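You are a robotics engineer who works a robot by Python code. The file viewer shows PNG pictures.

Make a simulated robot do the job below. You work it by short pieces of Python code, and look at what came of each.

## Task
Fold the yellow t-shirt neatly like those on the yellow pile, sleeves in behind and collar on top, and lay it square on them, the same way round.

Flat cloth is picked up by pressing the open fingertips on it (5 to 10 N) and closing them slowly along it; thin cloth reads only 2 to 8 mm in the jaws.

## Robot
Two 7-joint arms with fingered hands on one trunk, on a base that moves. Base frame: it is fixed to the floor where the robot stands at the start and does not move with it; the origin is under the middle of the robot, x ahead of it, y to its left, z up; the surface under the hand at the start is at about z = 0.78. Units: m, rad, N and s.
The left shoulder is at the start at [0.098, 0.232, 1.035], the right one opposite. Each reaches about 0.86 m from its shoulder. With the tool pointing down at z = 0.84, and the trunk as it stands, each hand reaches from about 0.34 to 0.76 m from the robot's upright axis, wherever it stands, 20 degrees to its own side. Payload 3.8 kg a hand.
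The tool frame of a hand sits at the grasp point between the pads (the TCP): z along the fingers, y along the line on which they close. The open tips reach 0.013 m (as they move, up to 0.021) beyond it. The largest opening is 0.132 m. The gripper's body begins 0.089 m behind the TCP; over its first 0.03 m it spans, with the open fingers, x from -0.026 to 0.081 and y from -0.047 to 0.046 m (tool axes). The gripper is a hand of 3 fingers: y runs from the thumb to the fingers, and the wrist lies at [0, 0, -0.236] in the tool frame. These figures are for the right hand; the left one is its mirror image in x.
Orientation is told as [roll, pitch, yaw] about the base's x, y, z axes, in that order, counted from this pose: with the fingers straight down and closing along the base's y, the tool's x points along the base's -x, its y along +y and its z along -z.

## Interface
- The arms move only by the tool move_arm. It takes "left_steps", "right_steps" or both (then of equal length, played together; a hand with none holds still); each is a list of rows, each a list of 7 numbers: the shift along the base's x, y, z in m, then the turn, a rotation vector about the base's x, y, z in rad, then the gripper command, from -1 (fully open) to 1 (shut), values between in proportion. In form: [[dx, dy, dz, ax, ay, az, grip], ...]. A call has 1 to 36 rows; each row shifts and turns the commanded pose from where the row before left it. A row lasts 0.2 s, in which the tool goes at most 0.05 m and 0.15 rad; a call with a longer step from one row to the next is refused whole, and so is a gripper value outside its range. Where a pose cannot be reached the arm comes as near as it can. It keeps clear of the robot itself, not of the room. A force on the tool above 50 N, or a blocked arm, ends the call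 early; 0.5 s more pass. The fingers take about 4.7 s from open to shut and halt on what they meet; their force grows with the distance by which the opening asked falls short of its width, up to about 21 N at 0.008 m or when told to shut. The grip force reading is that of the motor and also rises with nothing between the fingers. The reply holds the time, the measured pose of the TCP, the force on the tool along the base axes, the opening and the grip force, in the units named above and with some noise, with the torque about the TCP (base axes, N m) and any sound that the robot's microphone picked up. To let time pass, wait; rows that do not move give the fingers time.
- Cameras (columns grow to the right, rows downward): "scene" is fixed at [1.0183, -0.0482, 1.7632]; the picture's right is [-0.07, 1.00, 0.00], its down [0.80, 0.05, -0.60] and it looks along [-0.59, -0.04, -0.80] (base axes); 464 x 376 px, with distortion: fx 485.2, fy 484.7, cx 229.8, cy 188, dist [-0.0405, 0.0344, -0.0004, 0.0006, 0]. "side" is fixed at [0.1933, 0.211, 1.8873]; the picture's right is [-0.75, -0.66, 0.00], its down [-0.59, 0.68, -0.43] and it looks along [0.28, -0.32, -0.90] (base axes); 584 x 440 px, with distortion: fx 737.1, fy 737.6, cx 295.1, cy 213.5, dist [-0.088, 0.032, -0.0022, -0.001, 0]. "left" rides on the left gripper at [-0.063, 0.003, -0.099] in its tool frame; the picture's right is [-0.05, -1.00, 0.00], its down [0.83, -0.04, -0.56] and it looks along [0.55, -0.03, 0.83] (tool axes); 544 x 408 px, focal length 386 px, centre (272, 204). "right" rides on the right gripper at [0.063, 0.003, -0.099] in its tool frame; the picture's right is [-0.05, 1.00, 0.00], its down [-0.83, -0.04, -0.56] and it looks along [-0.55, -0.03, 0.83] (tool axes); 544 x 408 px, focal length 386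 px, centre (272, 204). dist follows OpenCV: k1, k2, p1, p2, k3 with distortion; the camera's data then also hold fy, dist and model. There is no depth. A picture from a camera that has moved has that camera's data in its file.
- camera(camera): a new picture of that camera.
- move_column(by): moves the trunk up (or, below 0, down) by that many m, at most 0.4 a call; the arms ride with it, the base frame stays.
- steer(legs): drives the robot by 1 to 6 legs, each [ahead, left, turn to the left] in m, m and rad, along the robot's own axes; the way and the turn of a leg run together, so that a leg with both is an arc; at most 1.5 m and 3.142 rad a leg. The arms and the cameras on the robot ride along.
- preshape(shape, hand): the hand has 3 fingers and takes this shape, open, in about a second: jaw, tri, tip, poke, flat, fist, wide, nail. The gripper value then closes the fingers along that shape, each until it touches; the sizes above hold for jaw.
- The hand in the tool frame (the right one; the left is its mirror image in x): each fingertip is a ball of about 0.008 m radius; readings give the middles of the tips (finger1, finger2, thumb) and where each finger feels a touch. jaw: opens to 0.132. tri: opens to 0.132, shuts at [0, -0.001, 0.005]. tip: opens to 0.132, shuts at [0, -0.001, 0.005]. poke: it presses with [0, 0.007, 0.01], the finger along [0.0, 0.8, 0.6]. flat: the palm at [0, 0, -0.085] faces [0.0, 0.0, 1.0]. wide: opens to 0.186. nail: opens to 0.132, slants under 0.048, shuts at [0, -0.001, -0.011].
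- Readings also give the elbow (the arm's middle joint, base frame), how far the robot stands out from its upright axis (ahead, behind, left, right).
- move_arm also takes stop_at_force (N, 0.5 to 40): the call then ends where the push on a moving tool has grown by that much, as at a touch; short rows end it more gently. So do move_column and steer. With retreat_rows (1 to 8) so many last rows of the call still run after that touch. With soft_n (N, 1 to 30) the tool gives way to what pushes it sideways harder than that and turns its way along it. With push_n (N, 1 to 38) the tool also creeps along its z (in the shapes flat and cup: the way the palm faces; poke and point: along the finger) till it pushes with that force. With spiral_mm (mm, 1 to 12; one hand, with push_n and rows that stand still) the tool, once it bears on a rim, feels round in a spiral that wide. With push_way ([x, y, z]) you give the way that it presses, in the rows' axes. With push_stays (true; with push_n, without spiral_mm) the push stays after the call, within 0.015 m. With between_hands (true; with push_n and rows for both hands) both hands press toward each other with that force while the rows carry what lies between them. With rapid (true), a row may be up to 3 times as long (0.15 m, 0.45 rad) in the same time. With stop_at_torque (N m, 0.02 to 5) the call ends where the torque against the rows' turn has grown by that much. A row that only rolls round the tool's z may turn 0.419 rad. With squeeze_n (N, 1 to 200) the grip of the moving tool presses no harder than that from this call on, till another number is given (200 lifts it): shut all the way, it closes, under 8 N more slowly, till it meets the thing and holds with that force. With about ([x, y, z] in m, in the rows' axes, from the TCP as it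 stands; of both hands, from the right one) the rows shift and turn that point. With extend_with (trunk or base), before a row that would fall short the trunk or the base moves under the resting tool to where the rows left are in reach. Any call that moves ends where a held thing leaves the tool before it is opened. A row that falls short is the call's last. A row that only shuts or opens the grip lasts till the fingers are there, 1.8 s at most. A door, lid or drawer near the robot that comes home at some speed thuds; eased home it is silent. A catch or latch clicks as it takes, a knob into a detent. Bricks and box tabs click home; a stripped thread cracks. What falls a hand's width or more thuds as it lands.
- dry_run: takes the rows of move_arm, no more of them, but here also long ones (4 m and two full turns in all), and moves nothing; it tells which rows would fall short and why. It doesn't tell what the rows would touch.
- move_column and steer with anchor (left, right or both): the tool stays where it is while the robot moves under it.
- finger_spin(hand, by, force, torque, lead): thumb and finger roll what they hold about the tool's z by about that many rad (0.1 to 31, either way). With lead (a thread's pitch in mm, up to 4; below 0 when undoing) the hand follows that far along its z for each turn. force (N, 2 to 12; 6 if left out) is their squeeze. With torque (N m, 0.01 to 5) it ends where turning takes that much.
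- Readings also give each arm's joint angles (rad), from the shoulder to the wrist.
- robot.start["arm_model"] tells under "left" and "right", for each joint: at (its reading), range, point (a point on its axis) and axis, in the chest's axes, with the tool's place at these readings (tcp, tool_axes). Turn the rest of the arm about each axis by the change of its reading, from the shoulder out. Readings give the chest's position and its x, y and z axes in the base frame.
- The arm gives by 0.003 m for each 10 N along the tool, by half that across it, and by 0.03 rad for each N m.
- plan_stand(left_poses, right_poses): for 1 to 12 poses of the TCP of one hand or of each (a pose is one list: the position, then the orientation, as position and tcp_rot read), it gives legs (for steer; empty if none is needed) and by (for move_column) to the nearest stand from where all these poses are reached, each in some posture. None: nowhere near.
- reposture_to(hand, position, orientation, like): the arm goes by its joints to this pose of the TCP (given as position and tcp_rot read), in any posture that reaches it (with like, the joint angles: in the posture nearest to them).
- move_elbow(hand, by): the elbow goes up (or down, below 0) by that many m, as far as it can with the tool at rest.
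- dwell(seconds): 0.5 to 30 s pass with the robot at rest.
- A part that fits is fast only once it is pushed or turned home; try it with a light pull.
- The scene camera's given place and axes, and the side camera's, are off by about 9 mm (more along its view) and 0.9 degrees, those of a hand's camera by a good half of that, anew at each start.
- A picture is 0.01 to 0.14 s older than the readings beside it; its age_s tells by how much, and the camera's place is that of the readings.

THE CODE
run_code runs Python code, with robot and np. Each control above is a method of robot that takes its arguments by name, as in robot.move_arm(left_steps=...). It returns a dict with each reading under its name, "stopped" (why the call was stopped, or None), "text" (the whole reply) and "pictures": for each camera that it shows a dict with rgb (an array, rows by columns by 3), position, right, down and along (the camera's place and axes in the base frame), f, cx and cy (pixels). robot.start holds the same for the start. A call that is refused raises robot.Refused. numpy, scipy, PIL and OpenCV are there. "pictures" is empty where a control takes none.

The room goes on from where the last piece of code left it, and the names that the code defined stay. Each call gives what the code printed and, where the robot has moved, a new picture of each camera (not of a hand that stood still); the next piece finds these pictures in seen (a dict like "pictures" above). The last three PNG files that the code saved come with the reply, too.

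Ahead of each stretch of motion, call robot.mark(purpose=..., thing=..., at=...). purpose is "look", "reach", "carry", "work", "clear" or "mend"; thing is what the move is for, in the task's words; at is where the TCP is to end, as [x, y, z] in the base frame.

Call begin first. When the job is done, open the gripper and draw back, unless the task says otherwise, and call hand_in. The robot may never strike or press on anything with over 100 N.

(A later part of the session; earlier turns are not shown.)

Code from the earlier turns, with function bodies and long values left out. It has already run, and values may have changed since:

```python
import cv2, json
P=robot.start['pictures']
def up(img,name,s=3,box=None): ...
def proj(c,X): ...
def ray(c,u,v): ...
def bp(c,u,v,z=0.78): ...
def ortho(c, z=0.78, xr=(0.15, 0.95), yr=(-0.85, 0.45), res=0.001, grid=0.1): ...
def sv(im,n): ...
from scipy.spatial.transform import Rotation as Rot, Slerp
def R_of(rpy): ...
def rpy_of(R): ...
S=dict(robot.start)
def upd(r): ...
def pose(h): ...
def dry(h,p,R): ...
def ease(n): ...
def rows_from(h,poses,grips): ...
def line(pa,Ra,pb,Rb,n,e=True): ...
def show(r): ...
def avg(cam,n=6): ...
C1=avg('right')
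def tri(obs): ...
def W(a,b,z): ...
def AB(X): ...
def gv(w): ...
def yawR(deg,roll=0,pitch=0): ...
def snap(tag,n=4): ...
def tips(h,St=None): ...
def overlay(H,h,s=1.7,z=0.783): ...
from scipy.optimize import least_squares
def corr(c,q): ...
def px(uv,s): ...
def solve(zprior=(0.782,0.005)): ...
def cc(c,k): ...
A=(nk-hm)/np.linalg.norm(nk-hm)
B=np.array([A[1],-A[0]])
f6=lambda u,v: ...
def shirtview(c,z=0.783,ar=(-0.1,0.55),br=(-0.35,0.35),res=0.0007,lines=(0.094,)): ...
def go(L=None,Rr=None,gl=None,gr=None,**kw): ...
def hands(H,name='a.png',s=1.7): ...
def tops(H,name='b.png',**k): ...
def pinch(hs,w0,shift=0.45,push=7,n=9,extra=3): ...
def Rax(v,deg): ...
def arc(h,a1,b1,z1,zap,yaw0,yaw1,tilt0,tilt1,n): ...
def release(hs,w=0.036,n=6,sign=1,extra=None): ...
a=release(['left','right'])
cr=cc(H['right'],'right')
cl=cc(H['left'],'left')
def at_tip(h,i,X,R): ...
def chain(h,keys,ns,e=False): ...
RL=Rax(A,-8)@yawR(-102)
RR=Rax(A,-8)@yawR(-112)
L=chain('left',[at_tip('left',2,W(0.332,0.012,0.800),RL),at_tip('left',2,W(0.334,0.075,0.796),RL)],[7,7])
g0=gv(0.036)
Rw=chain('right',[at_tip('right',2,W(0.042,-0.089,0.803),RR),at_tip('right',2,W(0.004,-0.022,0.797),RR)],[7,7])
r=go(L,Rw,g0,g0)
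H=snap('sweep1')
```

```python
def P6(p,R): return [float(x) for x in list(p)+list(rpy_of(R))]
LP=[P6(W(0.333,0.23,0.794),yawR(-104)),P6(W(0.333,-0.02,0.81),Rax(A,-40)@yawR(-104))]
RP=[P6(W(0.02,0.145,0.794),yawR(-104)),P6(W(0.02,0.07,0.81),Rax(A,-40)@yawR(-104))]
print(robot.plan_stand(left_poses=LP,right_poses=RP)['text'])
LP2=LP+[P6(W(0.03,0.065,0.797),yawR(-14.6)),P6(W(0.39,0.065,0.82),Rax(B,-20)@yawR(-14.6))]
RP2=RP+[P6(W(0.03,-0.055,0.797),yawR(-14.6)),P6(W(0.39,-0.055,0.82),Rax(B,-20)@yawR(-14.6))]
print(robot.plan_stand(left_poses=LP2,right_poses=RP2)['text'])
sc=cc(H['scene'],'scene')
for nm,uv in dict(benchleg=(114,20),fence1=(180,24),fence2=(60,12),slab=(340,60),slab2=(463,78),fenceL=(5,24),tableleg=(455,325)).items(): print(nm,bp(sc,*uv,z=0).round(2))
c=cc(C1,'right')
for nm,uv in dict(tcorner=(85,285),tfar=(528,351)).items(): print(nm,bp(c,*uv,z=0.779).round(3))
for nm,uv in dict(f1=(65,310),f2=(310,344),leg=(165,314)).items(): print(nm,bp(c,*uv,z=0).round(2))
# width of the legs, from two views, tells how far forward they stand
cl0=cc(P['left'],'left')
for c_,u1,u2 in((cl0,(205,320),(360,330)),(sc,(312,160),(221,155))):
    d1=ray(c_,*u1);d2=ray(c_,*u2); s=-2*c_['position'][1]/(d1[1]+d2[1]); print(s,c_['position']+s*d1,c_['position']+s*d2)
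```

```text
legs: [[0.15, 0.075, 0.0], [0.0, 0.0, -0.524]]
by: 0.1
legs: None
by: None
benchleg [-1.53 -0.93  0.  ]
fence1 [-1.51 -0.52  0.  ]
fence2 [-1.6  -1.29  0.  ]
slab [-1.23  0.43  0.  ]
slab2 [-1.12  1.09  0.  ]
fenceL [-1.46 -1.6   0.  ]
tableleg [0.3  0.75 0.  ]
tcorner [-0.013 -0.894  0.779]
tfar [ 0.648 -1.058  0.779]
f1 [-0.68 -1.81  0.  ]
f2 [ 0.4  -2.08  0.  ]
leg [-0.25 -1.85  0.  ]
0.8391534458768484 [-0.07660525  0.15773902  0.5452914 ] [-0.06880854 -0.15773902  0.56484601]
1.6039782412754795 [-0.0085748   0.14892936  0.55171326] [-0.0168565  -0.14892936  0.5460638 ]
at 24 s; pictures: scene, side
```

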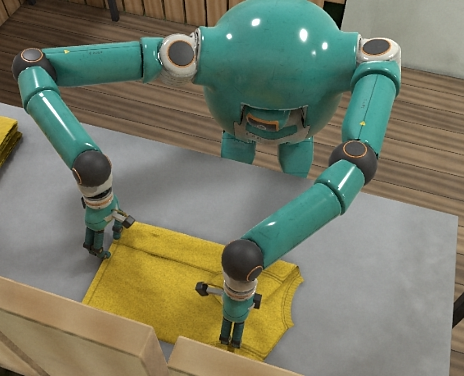

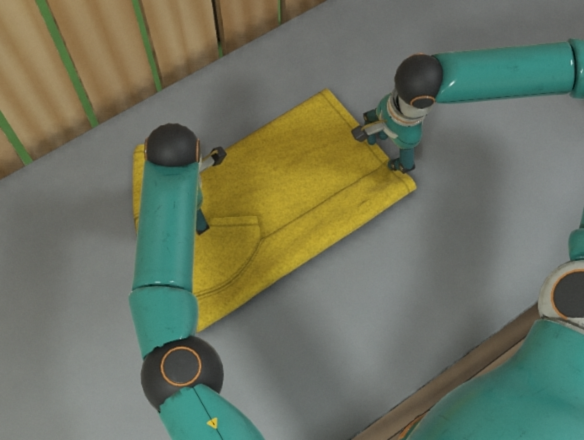

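```python
AM=robot.start['arm_model']
def rotm(ax,t):
    K=np.array([[0,-ax[2],ax[1]],[ax[2],0,-ax[0]],[-ax[1],ax[0],0]]); return np.eye(3)+np.sin(t)*K+(1-np.cos(t))*K@K
MM={h:{k:np.array(v,float) for k,v in AM[h].items()} for h in AM}
for h in MM: MM[h]['axis']/=np.linalg.norm(MM[h]['axis'],axis=1)[:,None]
def fk(h,q):
    m=MM[h]; R=np.eye(3); t=np.zeros(3); pts=[]
    for i in range(7):
        pts.append(R@m['point'][i]+t)
        Ri=rotm(m['axis'][i],q[i]-m['at'][i]); t=t+R@(m['point'][i]-Ri@m['point'][i]); R=R@Ri
    return R@m['tcp']+t,R@m['tool_axes'].T,pts
CH0=np.array([0.0514,0,1.0228])-[0.0017,0,0]; CA0=np.array(robot.start['chest axes']).T
def chest(x,y,hd,dz=0):
    Rz=rotm([0,0,1],hd); return np.array([x,y,dz])+Rz@CH0,Rz@CA0
def ik(h,ch,p,R,q0,wq=0.004):
    cp,cR=ch; pl_=cR.T@(p-cp); Rl_=cR.T@R; rg=MM[h]['range']
    def f(q):
        a,b,_=fk(h,q); return np.r_[(a-pl_),0.25*Rot.from_matrix(b@Rl_.T).as_rotvec(),wq*(q-q0)[:6]*0.2]
    r=least_squares(f,np.clip(q0,rg[:,0]+.031,rg[:,1]-.031),bounds=(rg[:,0]+.03,rg[:,1]-.03),max_nfev=60)
    a,b,pts=fk(h,r.x)
    return r.x,np.linalg.norm(f(r.x)[:6]),[cp+cR@pts[i] for i in(1,3,5)]+[cp+cR@a]
def segd(a,b,c,d):
    s=np.linspace(0,1,15)[:,None]; U=a+(b-a)*s; V=c+(d-c)*s
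    return np.linalg.norm(U[:,None]-V[None],axis=2).min()
def stand(n0,t0,psi):
    xy=n0*B+t0*A; return chest(xy[0],xy[1],np.arctan2(B[1],B[0])+np.radians(psi))
def evalseq(ch,seq,verbose=True):
    ql=np.array(S['left_joint angles']); qr=np.array(S['right_joint angles'])
    for nm,(pL,RL_),(pR,RR_) in seq:
        ql,el,Pl=ik('left',ch,pL,RL_,ql); qr,er,Pr=ik('right',ch,pR,RR_,qr)
        d=min(segd(Pl[i],Pl[i+1],Pr[j],Pr[j+1]) for i in(1,2) for j in(1,2))
        print('  %-10s errL %.3f errR %.3f elbowL %.2f elbowR %.2f wrL %.2f wrR %.2f j7 %.2f %.2f gap %.3f'%(nm,el,er,ql[3],qr[3],ql[5],qr[5],ql[6],qr[6],d))
Y=-14.6
SEQ=[('far',(W(0.333,0.235,0.794),yawR(-104)),(W(0.02,0.148,0.794),yawR(-104))),
('farend',(W(0.333,-0.03,0.81),Rax(A,-40)@yawR(-104)),(W(0.02,0.065,0.81),Rax(A,-40)@yawR(-104))),
('hem',(W(0.03,0.068,0.797),yawR(Y)),(W(0.03,-0.055,0.797),Rax(A,-8)@yawR(Y))),
('apex',(W(0.21,0.068,0.96),Rax(B,-10)@yawR(Y)),(W(0.21,-0.055,0.96),Rax(B,-10)@Rax(A,-8)@yawR(Y))),
('end',(W(0.385,0.068,0.82),Rax(B,-20)@yawR(Y)),(W(0.385,-0.055,0.82),Rax(B,-20)@Rax(A,-8)@yawR(Y))),
('pick',(W(0.225,0.068,0.797),yawR(Y)),(W(0.225,-0.055,0.797),Rax(A,-8)@yawR(Y)))]
for st in[(0.08,-0.02,-10),(0.11,0.0,-5),(0.11,0.03,-10),(0.12,0.03,-5),(0.12,0.02,0)]:
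    print(st); evalseq(stand(*st),SEQ)
```

```text
(0.08, -0.02, -10)
  far        errL 0.000 errR 0.000 elbowL 0.94 elbowR 1.02 wrL 1.52 wrR -1.61 j7 -2.49 0.62 gap 0.325
  farend     errL 0.053 errR 0.000 elbowL 2.48 elbowR 2.18 wrL 0.96 wrR -1.37 j7 -0.65 1.42 gap 0.271
  hem        errL 0.000 errR 0.000 elbowL 1.05 elbowR 2.19 wrL 1.29 wrR -1.56 j7 -0.32 -0.21 gap 0.123
  apex       errL 0.000 errR 0.000 elbowL 1.63 elbowR 1.65 wrL 1.36 wrR -1.91 j7 -0.41 -0.03 gap 0.123
  end        errL 0.000 errR 0.000 elbowL 1.90 elbowR 0.74 wrL 1.02 wrR -1.81 j7 -0.82 -0.25 gap 0.113
  pick       errL 0.000 errR 0.000 elbowL 1.71 elbowR 1.85 wrL 1.16 wrR -1.58 j7 -0.30 0.07 gap 0.123
(0.11, 0.0, -5)
  far        errL 0.000 errR 0.000 elbowL 0.98 elbowR 1.38 wrL 1.52 wrR -1.61 j7 -2.41 0.77 gap 0.325
  farend     errL 0.046 errR 0.000 elbowL 2.48 elbowR 2.38 wrL 0.95 wrR -1.39 j7 -0.49 1.48 gap 0.274
  hem        errL 0.000 errR 0.000 elbowL 0.94 elbowR 2.39 wrL 1.34 wrR -1.53 j7 -0.32 -0.14 gap 0.123
  apex       errL 0.000 errR 0.000 elbowL 1.61 elbowR 1.88 wrL 1.37 wrR -1.91 j7 -0.33 0.14 gap 0.123
  end        errL 0.000 errR 0.000 elbowL 1.96 elbowR 1.16 wrL 1.01 wrR -1.82 j7 -0.70 0.03 gap 0.123
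  pick       errL 0.000 errR 0.000 elbowL 1.68 elbowR 2.08 wrL 1.20 wrR -1.58 j7 -0.23 0.23 gap 0.123
(0.11, 0.03, -10)
  far        errL 0.000 errR 0.000 elbowL 1.09 elbowR 1.25 wrL 1.51 wrR -1.61 j7 -2.31 0.66 gap 0.325
  farend     errL 0.045 errR 0.000 elbowL 2.48 elbowR 2.31 wrL 1.00 wrR -1.31 j7 -0.42 1.37 gap 0.270
  hem        errL 0.000 errR 0.000 elbowL 0.92 elbowR 2.32 wrL 1.33 wrR -1.52 j7 -0.28 -0.27 gap 0.123
  apex       errL 0.000 errR 0.000 elbowL 1.65 elbowR 1.88 wrL 1.35 wrR -1.90 j7 -0.26 0.05 gap 0.123
  end        errL 0.000 errR 0.000 elbowL 2.04 elbowR 1.22 wrL 0.98 wrR -1.81 j7 -0.60 0.00 gap 0.123
  pick       errL 0.000 errR 0.000 elbowL 1.71 elbowR 2.07 wrL 1.18 wrR -1.56 j7 -0.15 0.14 gap 0.123
(0.12, 0.03, -5)
  far        errL 0.000 errR 0.000 elbowL 1.00 elbowR 1.44 wrL 1.52 wrR -1.60 j7 -2.34 0.74 gap 0.325
  farend     errL 0.035 errR 0.000 elbowL 2.48 elbowR 2.42 wrL 1.01 wrR -1.32 j7 -0.41 1.44 gap 0.282
  hem        errL 0.000 errR 0.000 elbowL 0.78 elbowR 2.43 wrL 1.39 wrR -1.48 j7 -0.34 -0.22 gap 0.123
  apex       errL 0.000 errR 0.000 elbowL 1.59 elbowR 1.99 wrL 1.40 wrR -1.90 j7 -0.26 0.15 gap 0.123
  end        errL 0.000 errR 0.000 elbowL 2.00 elbowR 1.36 wrL 1.02 wrR -1.82 j7 -0.57 0.12 gap 0.123
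  pick       errL 0.000 errR 0.000 elbowL 1.65 elbowR 2.18 wrL 1.25 wrR -1.56 j7 -0.16 0.24 gap 0.123
(0.12, 0.02, 0)
  far        errL 0.000 errR 0.000 elbowL 0.83 elbowR 1.55 wrL 1.54 wrR -1.59 j7 -2.44 0.81 gap 0.325
  farend     errL 0.025 errR 0.000 elbowL 2.48 elbowR 2.48 wrL 0.99 wrR -1.47 j7 -0.43 1.37 gap 0.295
  hem        errL 0.000 errR 0.000 elbowL 0.62 elbowR 2.48 wrL 1.45 wrR -1.85 j7 -0.43 -0.20 gap 0.123
  apex       errL 0.000 errR 0.000 elbowL 1.50 elbowR 2.04 wrL 1.46 wrR -1.98 j7 -0.29 0.26 gap 0.123
  end        errL 0.000 errR 0.000 elbowL 1.92 elbowR 1.40 wrL 1.09 wrR -1.88 j7 -0.60 0.19 gap 0.123
  pick       errL 0.000 errR 0.000 elbowL 1.57 elbowR 2.24 wrL 1.32 wrR -1.64 j7 -0.21 0.31 gap 0.123
at 24 s; pictures: none, as the robot has not moved
```

```python
pl,Rl=pose('left'); pr,Rr=pose('right')
g1=gv(0.034); g2=gv(0.031)
robot.mark(purpose='reach',thing='yellow t-shirt, far sleeve and far hem corner',at=list(W(0.333,0.23,0.84)))
L=chain('left',[(pl+[0,0,0.018],Rl),(pl+[0,0,0.05],Rax(A,-6)@yawR(-104))],[2,3])
Rw=chain('right',[(pr+[0,0,0.018],Rr),(W(0.01,0.06,0.853),Rax(A,-2)@yawR(-104))],[2,3])
r=go(L,Rw,g0,g0); show(r)
def leg_to(xy,hd):
    x,y,h=S['robot x, y, heading']; th=hd-h; D=np.array(xy)-[x,y]
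    c,s=np.cos(-h-th/2),np.sin(-h-th/2); k=1 if abs(th)<1e-6 else (th/2)/np.sin(th/2)
    return [float(k*(c*D[0]-s*D[1])),float(k*(s*D[0]+c*D[1])),float(th)]
lg=leg_to(0.10*B+0.01*A,np.radians(-22.6)); print(lg,0.10*B+0.01*A)
r=upd(robot.steer(legs=[lg],anchor='both')); print(r['text'])
H=snap('stand2'); tops(H)
```

```text
stopped None; time_s 25.8; left_position [0.6606, -0.0648, 0.8546]; left_tcp_rot [0.107, 0.0, -1.81]; left_contact_force [-0.2, -0.3, 0.0]; left_width 0.0352; left_finger_force 0.1; right_position [0.5381, -0.3683, 0.8537]; right_tcp_rot [0.031, 0.004, -1.811]; right_contact_force [0.1, -0.2, 0.0]; right_width 0.0358; right_finger_force 0.1; robot x, y, heading [0.0017, 0.0006, 0.001]; 
[0.09950786153073377, 0.003306805727021531, -0.39544441095071853] [ 0.09929612 -0.01550097]
time_s: 29.6
left_position: [0.662, -0.0605, 0.854]
left_tcp_rot: [0.101, -0.002, -1.815]
left_contact_force: [-0.1, 0.3, 0.3]
left_torque: [-0.05, -0.02, 0.0]
left_width: 0.0352
left_finger_force: 0.0
left_shape: jaw
left_fingertips: [[-0.0122, 0.0251, 0.0053], [0.0119, 0.0261, 0.0046], [-0.0004, -0.0286, 0.0054]]
left_joint angles: [2.094, 1.197, -1.344, 1.833, -1.489, 1.527, -1.887]
left_elbow: [0.5882, 0.24, 1.0871]
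right_position: [0.5408, -0.3648, 0.8533]
right_tcp_rot: [0.036, 0.0, -1.814]
right_contact_force: [0.0, -0.4, -0.1]
right_torque: [0.06, -0.01, 0.01]
right_width: 0.0358
right_finger_force: 0.2
right_shape: jaw
right_fingertips: [[0.0125, 0.026, 0.0045], [-0.0111, 0.0259, 0.0053], [-0.0003, -0.0267, 0.0034]]
right_joint angles: [1.936, 1.084, -1.101, 1.733, 1.611, -1.693, 0.948]
right_elbow: [0.2901, -0.5321, 1.045]
trunk travel left (down, up): [-0.324, 0.158]
robot x, y, heading: [0.0998, -0.0147, -0.388]
stands out: [0.61, 0.28, 0.49, 0.47]
chest position: [0.1458, -0.0354, 1.0235]
chest axes: [[0.7928, -0.3257, -0.5151], [0.38, 0.925, -0.0001], [0.4765, -0.1957, 0.8571]]
at 30 s; pictures: scene, right, left, side, b.png
```

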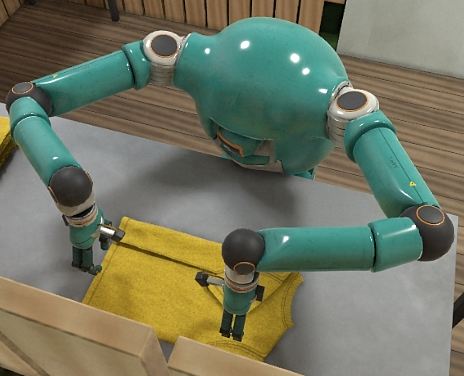

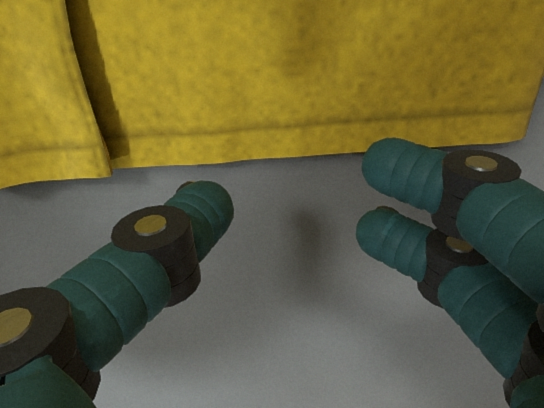

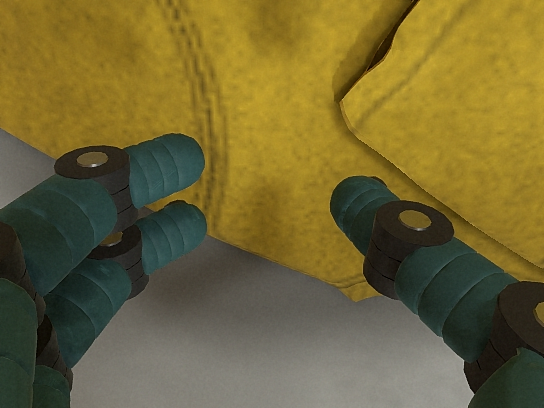

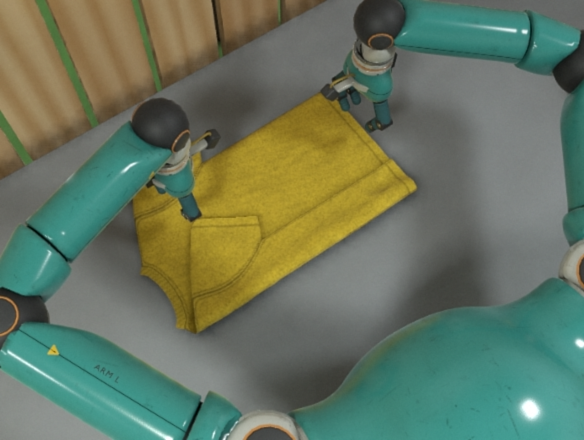

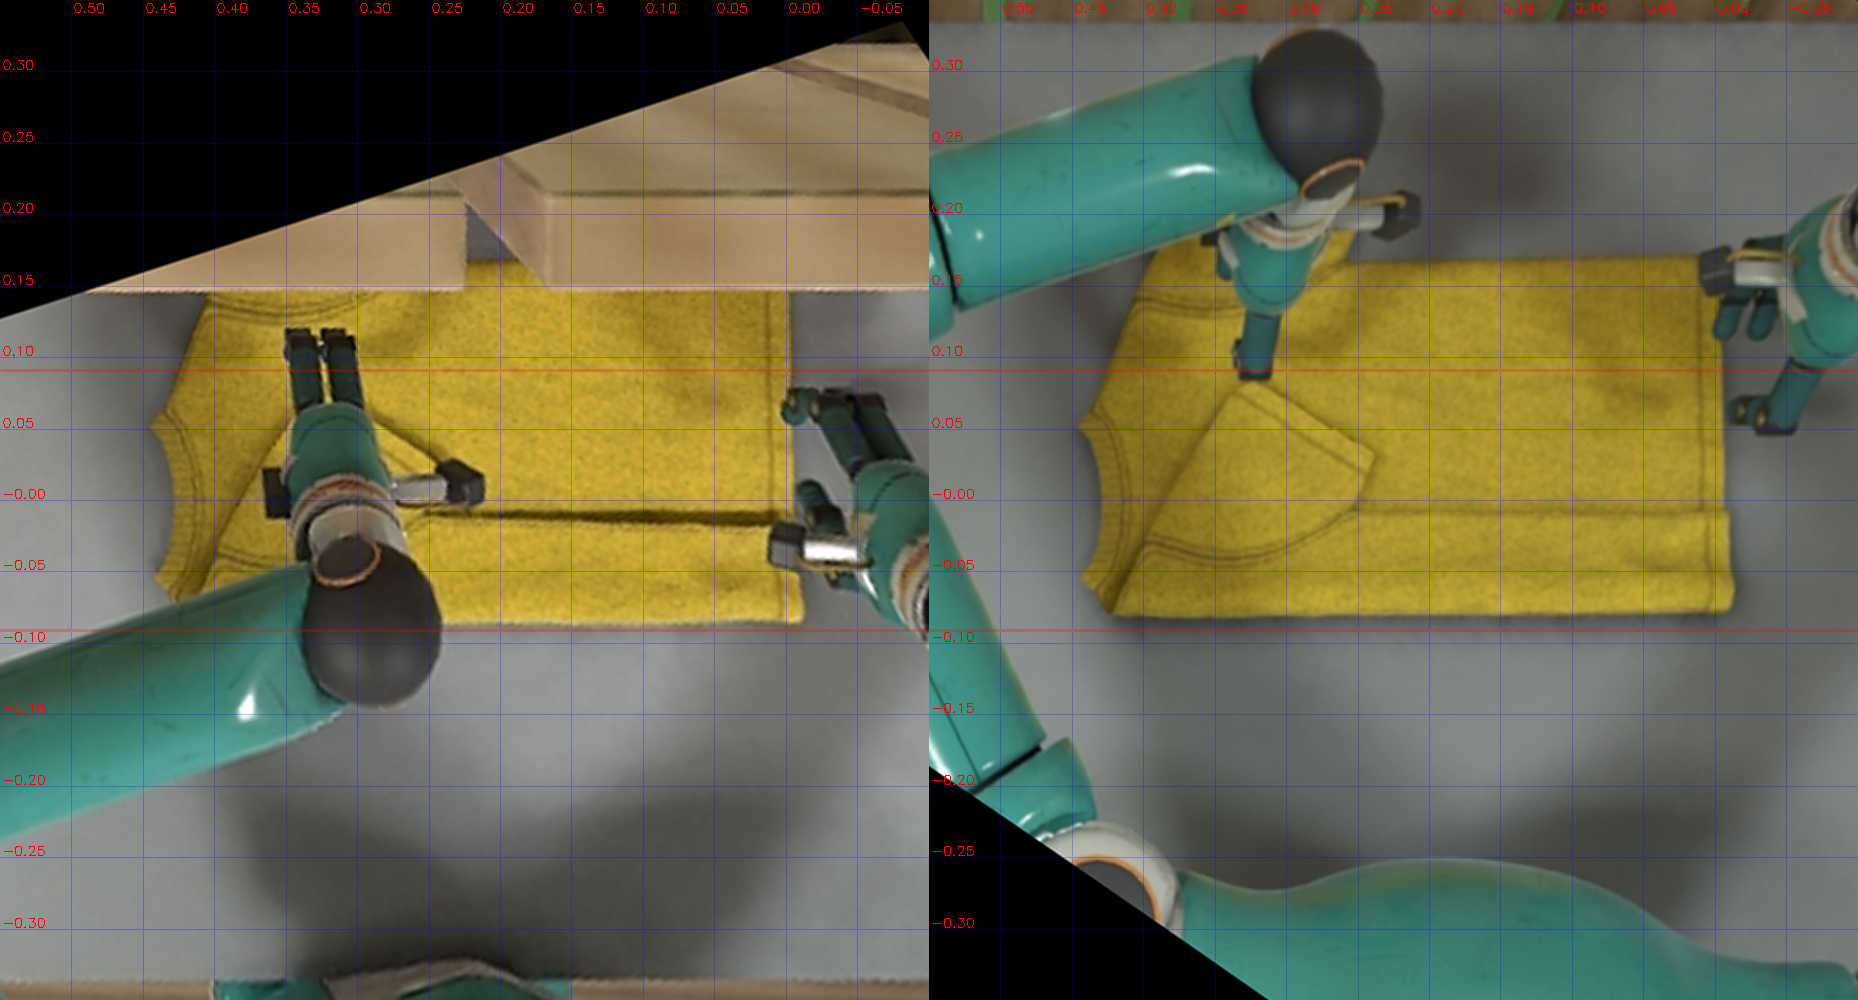

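```python
def marks(H,k,box,s):
    c=cc(H[k],k); im=cv2.resize(c['rgb'],None,fx=s,fy=s,interpolation=cv2.INTER_CUBIC)
    for h in ['left','right']:
        for T in tips(h,H['S']): cv2.circle(im,tuple(int(x) for x in (proj(c,T)+.5)*s),3,(255,0,0),-1)
    return np.ascontiguousarray(im[int(box[1]*s):int(box[3]*s),int(box[0]*s):int(box[2]*s)])
sv(marks(H,'side',(120,60,440,340),4),'a.png'); sv(marks(H,'scene',(50,200,320,370),5),'b.png')
cr=cc(H['right'],'right'); cl=cc(H['left'],'left')
print('hem far',AB(bp(cr,524,140,0.782)),'flap corner',AB(bp(cr,111,176,0.787)))
print('neck far',AB(bp(cl,354,302,0.782)),'sleeve tip',AB(bp(cl,341,102,0.789)))
sv(np.hstack([shirtview(cc(H['side'],'side'),lines=()),cv2.max(shirtview(cl,lines=()),shirtview(cr,lines=()))]),'c.png')
```

```text
hem far [0.00084828 0.17245452] flap corner [-0.00518309 -0.01968644]
neck far [0.44955308 0.0529133 ] sleeve tip [0.32826916 0.07953865]
at 30 s; pictures: a.png, b.png, c.png
```

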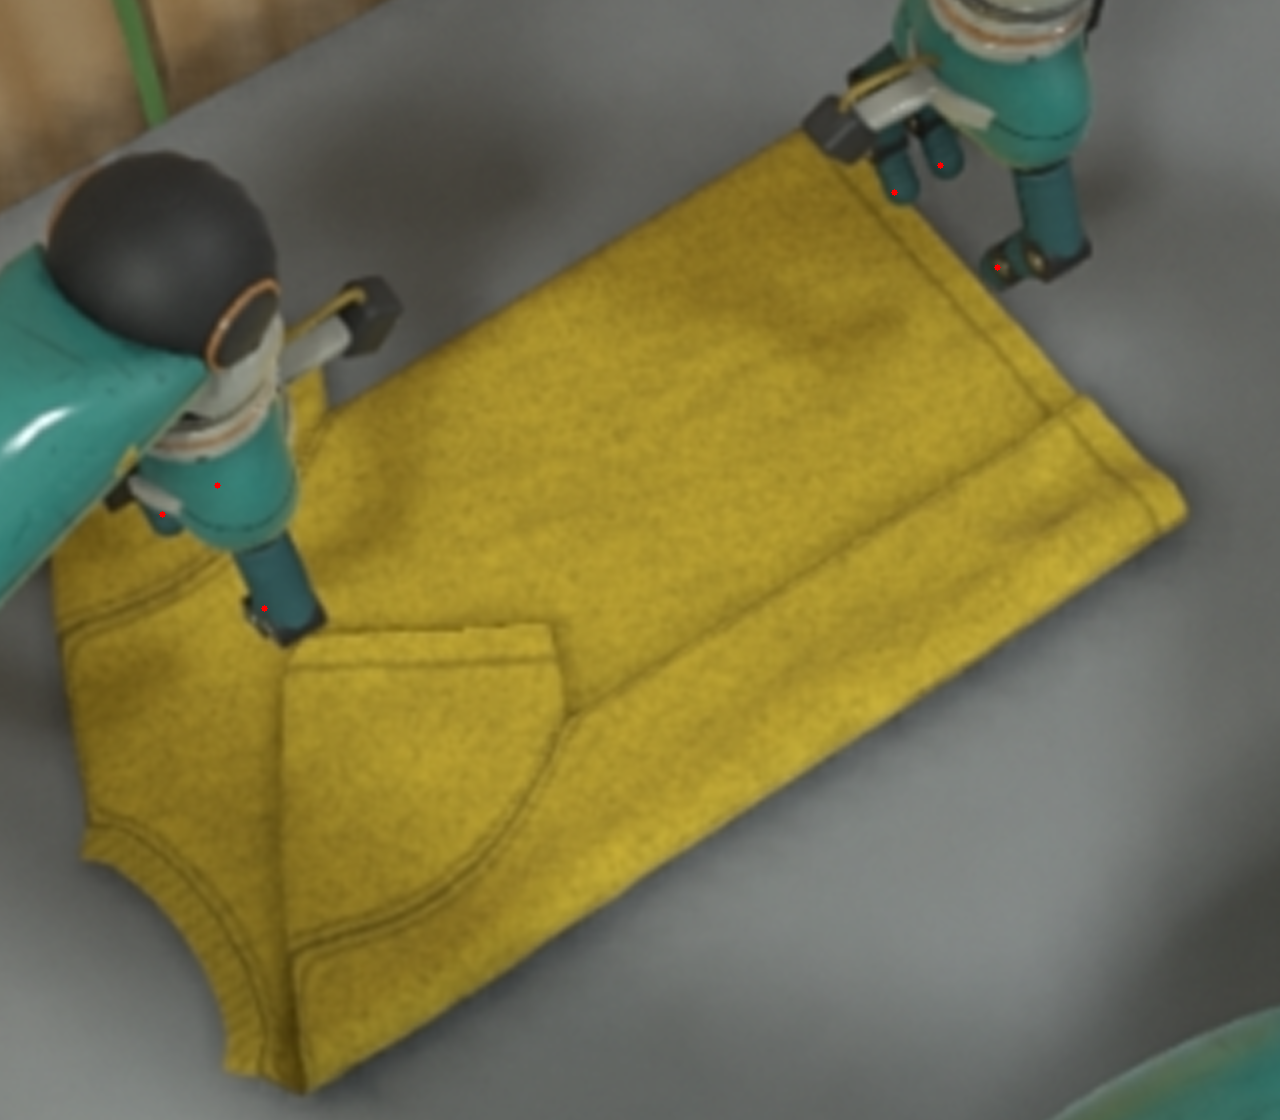

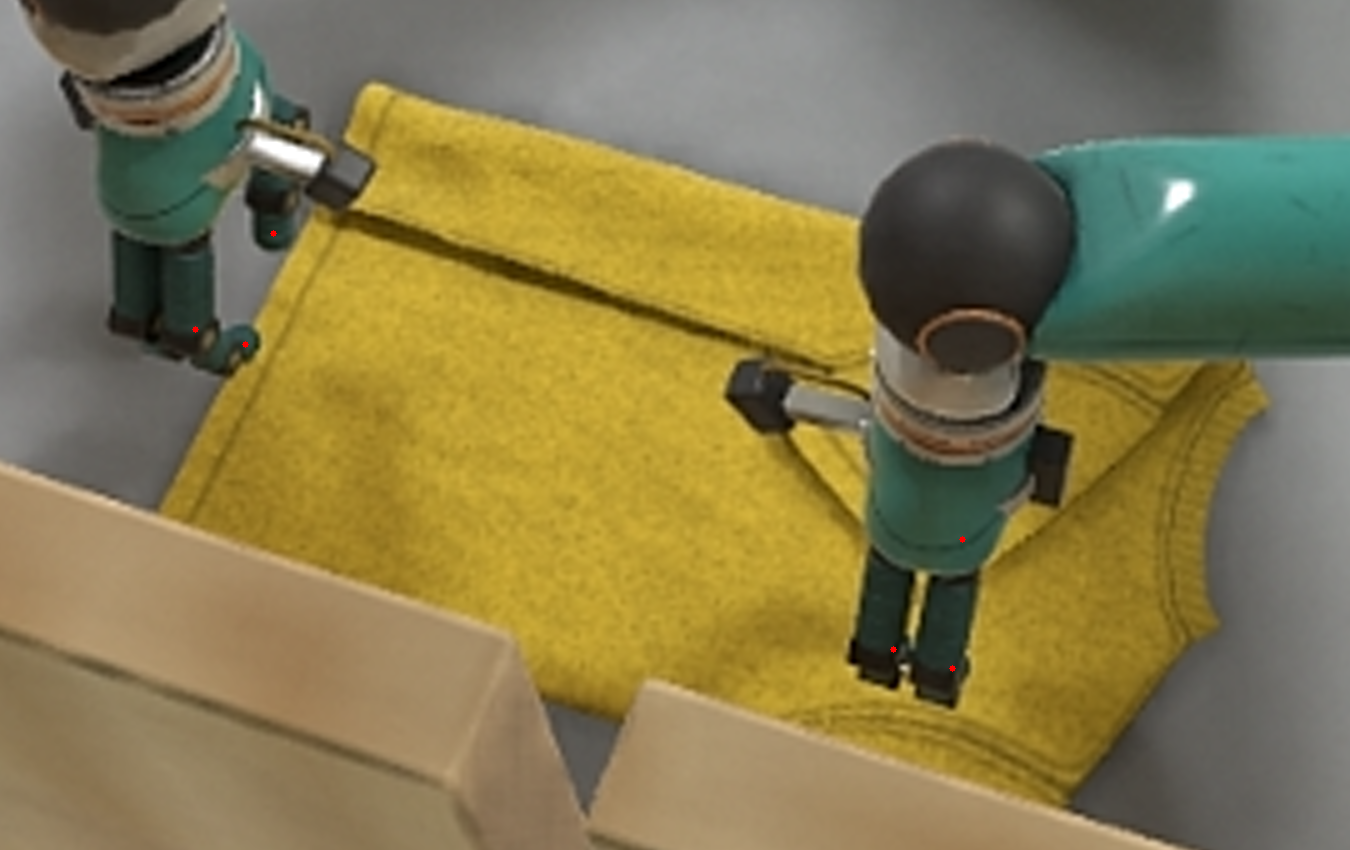

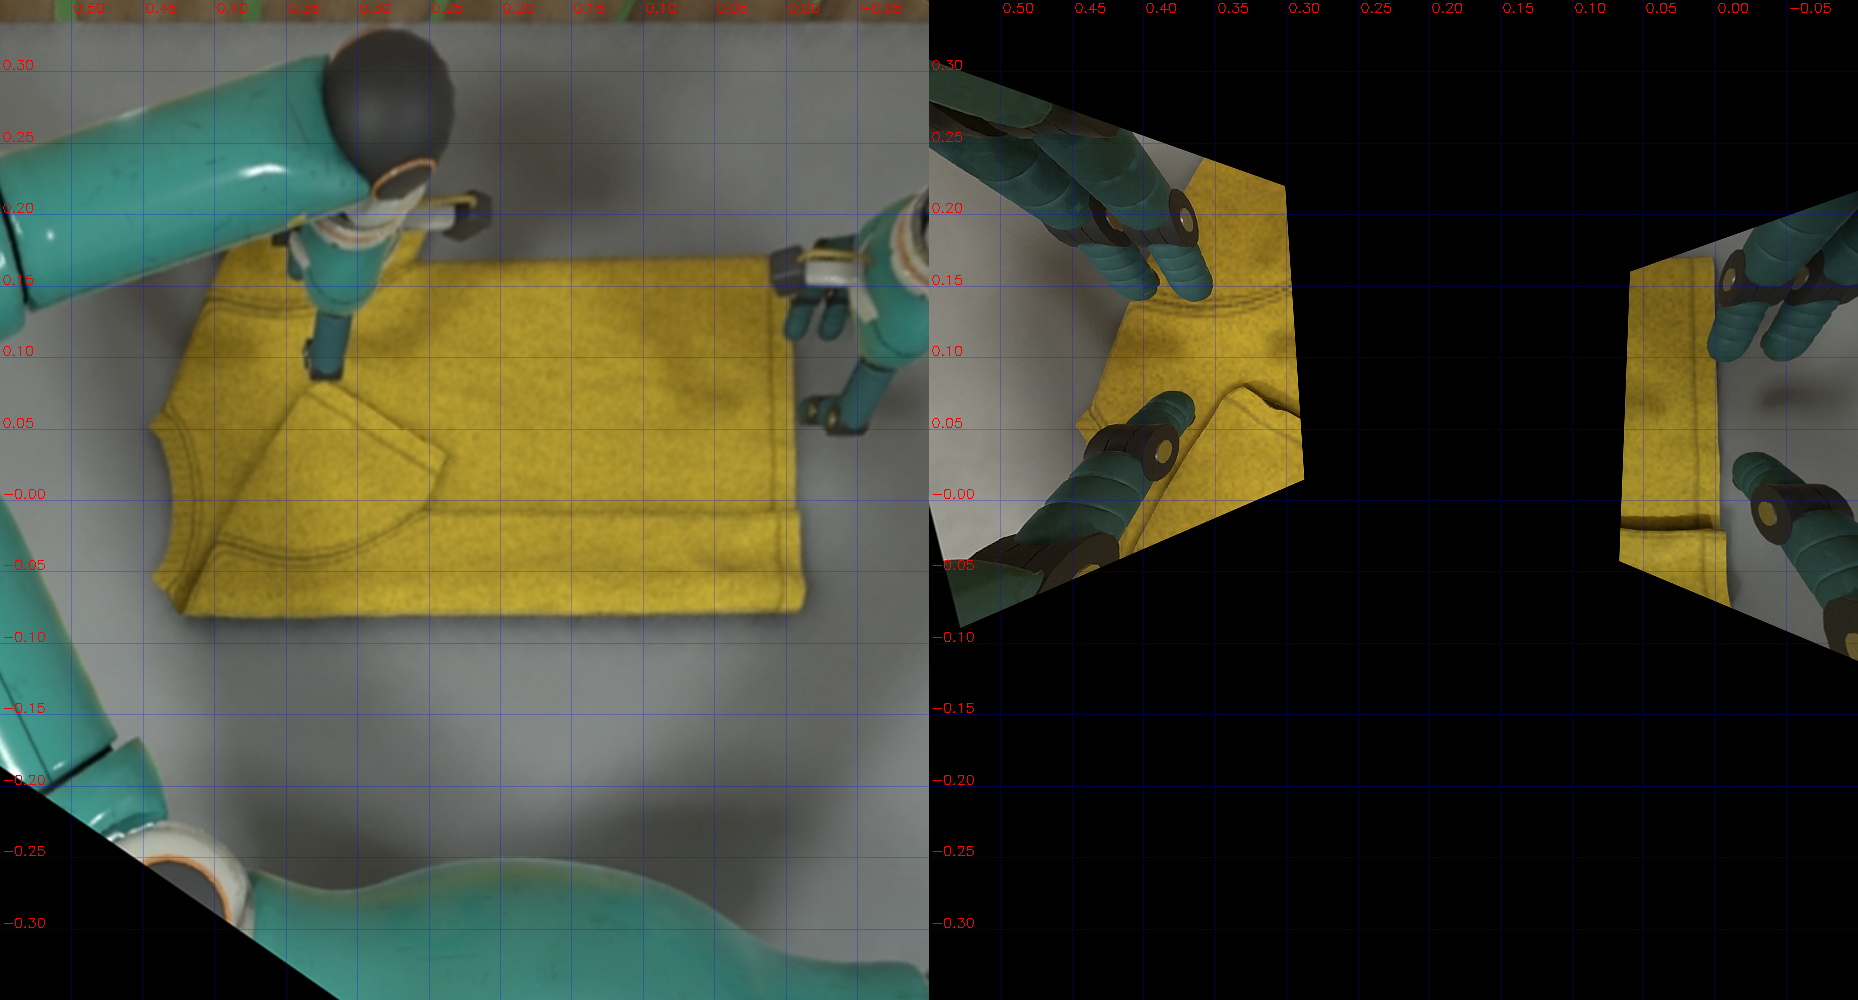

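```python
L=chain('left',[(W(0.326,0.217,0.822),yawR(-95))],[8],True)
Rw=chain('right',[(W(0.021,0.142,0.822),yawR(-108))],[8],True)
print(robot.dry_run(left_steps=rows_from('left',L,[g1]*8)+[[0,0,-0.03,0,0,0,g1]],right_steps=rows_from('right',Rw,[g2]*8)+[[0,0,-0.03,0,0,0,g2]])['text'])
g1=gv(0.036); g2=gv(0.032)
r=go(L,Rw,g1,g2); show(r)
H=snap('hover2')
def overlay(H,h,s=1.7,z=0.782):
    c=cc(H[h],h); im=cv2.resize(c['rgb'],None,fx=s,fy=s,interpolation=cv2.INTER_CUBIC)
    for T in tips(h,H['S']):
        G=T.copy();G[2]=z; uv=proj(c,G); cv2.circle(im,tuple(int(x) for x in uv*s),6,(0,0,255),2)
    return im
sv(np.hstack([overlay(H,'left'),overlay(H,'right')]),'a.png')
```

```text
every row is in reach
left fingertips at the last pose, as now bent (base frame): [[0.795, -0.117, 0.787], [0.797, -0.093, 0.787], [0.742, -0.1, 0.787]]
right fingertips at the last pose, as now bent (base frame): [[0.649, -0.375, 0.787], [0.642, -0.398, 0.787], [0.595, -0.37, 0.788]]
stopped None; time_s 31.7; left_position [0.7697, -0.1019, 0.8215]; left_tcp_rot [0.0, 0.003, -1.661]; left_contact_force [-0.1, 0.3, -0.3]; left_width 0.0352; left_finger_force 0.0; right_position [0.6211, -0.3782, 0.8217]; right_tcp_rot [-0.003, 0.0, -1.885]; right_contact_force [0.0, 0.0, -0.1]; right_width 0.0323; right_finger_force 0.0; robot x, y, heading [0.0999, -0.0148, -0.388];
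at 32 s; pictures: scene, right, left, side, a.png
```

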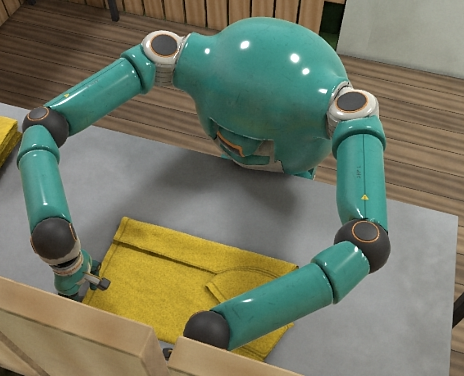

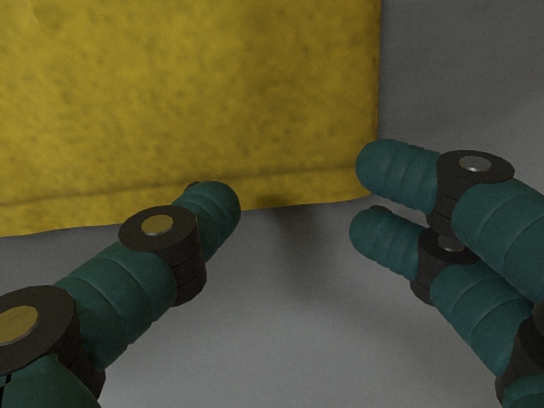

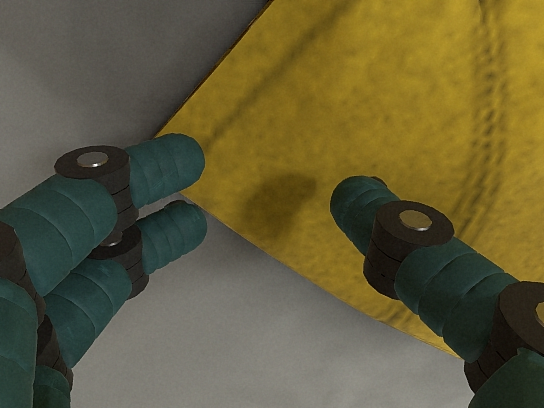

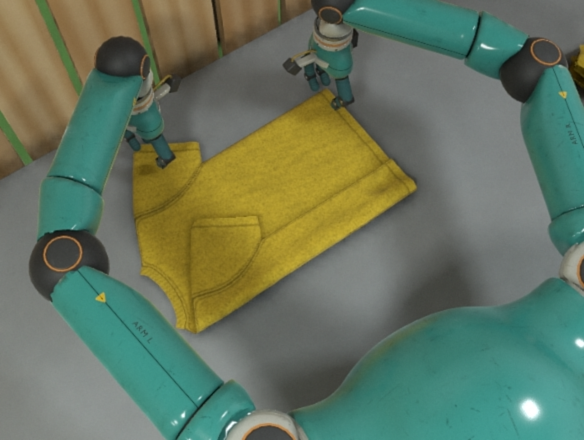

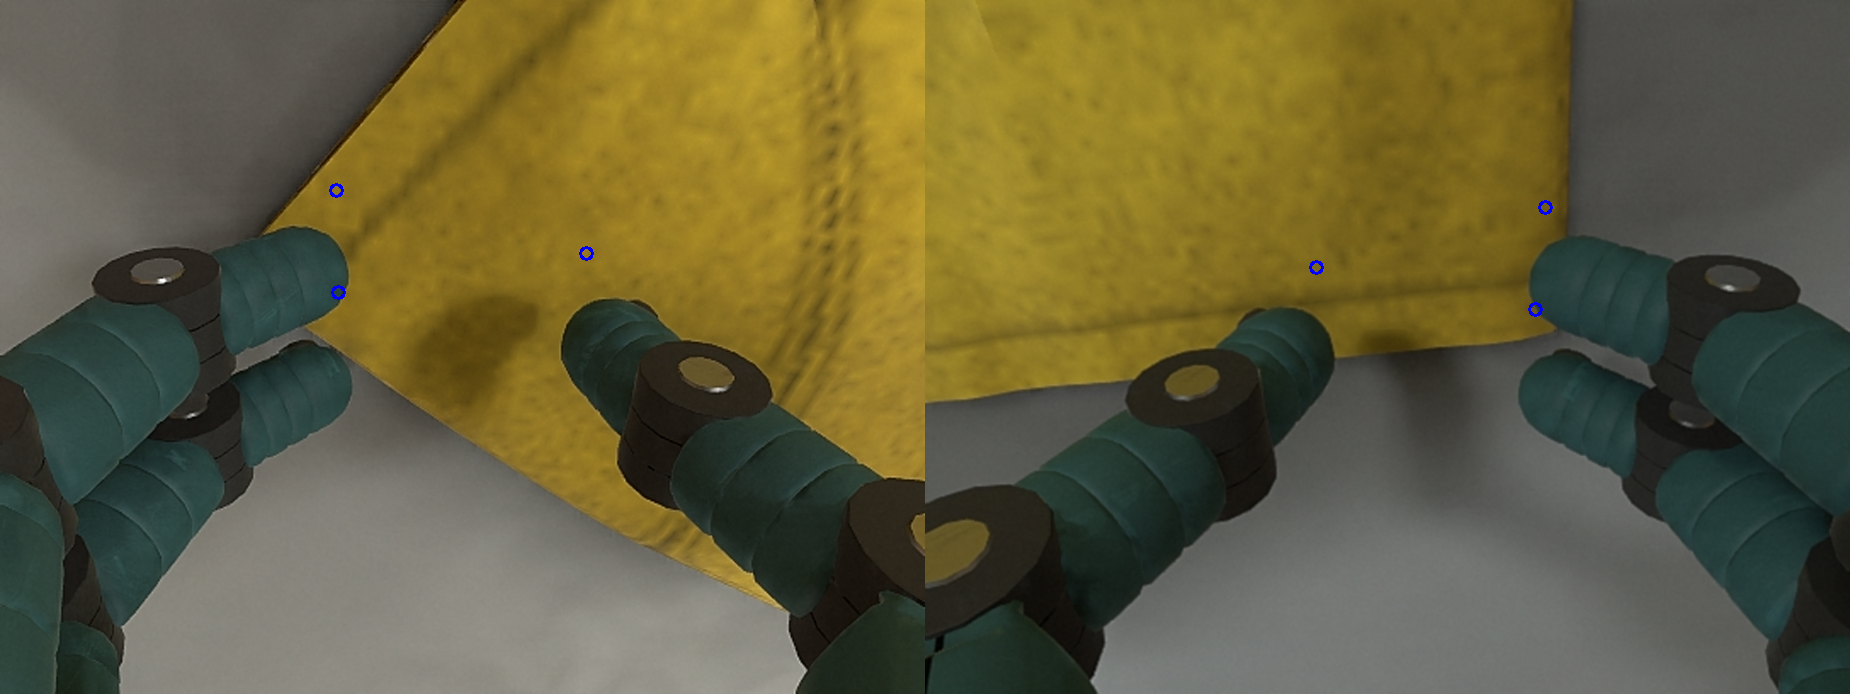

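```python
def pinch(hs,w0,shift=0.5,push=7,n=9,extra=3,lead=1):
    a={}
    for h in hs:
        p,R=pose(h); y=R[:,1].copy(); y[2]=0; y/=np.linalg.norm(y)
        sh=shift[h] if isinstance(shift,dict) else shift
        ww=w0[h] if isinstance(w0,dict) else w0
        ws=[ww]*lead+list(np.linspace(ww,0,n+1)[1:])+[0]*extra
        a[h+'_steps']=[[*(y*sh*ww/n*(i<n)),0,0,0,gv(w)] for i,w in enumerate(ws)]
    return upd(robot.move_arm(**a,push_n=push))
pl,Rl=pose('left'); pr,Rr=pose('right')
r=go(line(pl,Rl,W(0.326,0.218,0.801),yawR(-95),3),line(pr,Rr,W(0.022,0.142,0.800),yawR(-108),3),g1,g2)
r=upd(robot.move_arm(left_steps=[[0,0,0,0,0,0,g1]]*6,right_steps=[[0,0,0,0,0,0,g2]]*6,push_n=6)); show(r)
T0={h:[AB(t) for t in tips(h)] for h in('left','right')}; print(T0)
if min(r['left_contact_force'][2],r['right_contact_force'][2])>3:
    robot.mark(purpose='work',thing='yellow t-shirt, pinch up far sleeve and hem corner',at=list(W(0.323,0.2,0.794)))
    r=pinch(['left','right'],{'left':0.036,'right':0.032},shift=-0.5); show(r)
H=snap('pinch2'); hands(H); tops(H)
print(AB(pose('left')[0]),AB(pose('right')[0]))
```

```text
stopped None; time_s 34.4; left_position [0.7717, -0.103, 0.7969]; left_tcp_rot [0.009, -0.005, -1.653]; left_contact_force [-0.3, 0.9, 6.2]; left_width 0.0371; left_finger_force 0.0; right_position [0.6198, -0.378, 0.7936]; right_tcp_rot [0.002, 0.0, -1.887]; right_contact_force [-0.3, -0.5, 5.0]; right_width 0.0333; right_finger_force 0.1; robot x, y, heading [0.0999, -0.0148, -0.388]; 
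{'left': [array([0.31788378, 0.24589357]), array([0.34180042, 0.24273948]), array([0.3214996 , 0.19257151])], 'right': [array([0.03169566, 0.1664618 ]), array([0.00717943, 0.16434647]), array([0.02297541, 0.11622709])]}
stopped None; time_s 37.2; left_position [0.7544, -0.1016, 0.7947]; left_tcp_rot [0.009, -0.007, -1.653]; left_contact_force [1.3, 0.2, 7.3]; left_width 0.0077; left_finger_force 20.9; right_position [0.6059, -0.3721, 0.7912]; right_tcp_rot [0.007, 0.0, -1.887]; right_contact_force [1.8, -0.3, 6.5]; right_width 0.0074; right_finger_force 21.0; robot x, y, heading [0.0999, -0.0148, -0.388]; 
[0.32261494 0.20192792] [0.02343928 0.12632088]
at 37 s; pictures: scene, right, left, side, a.png, b.png
```

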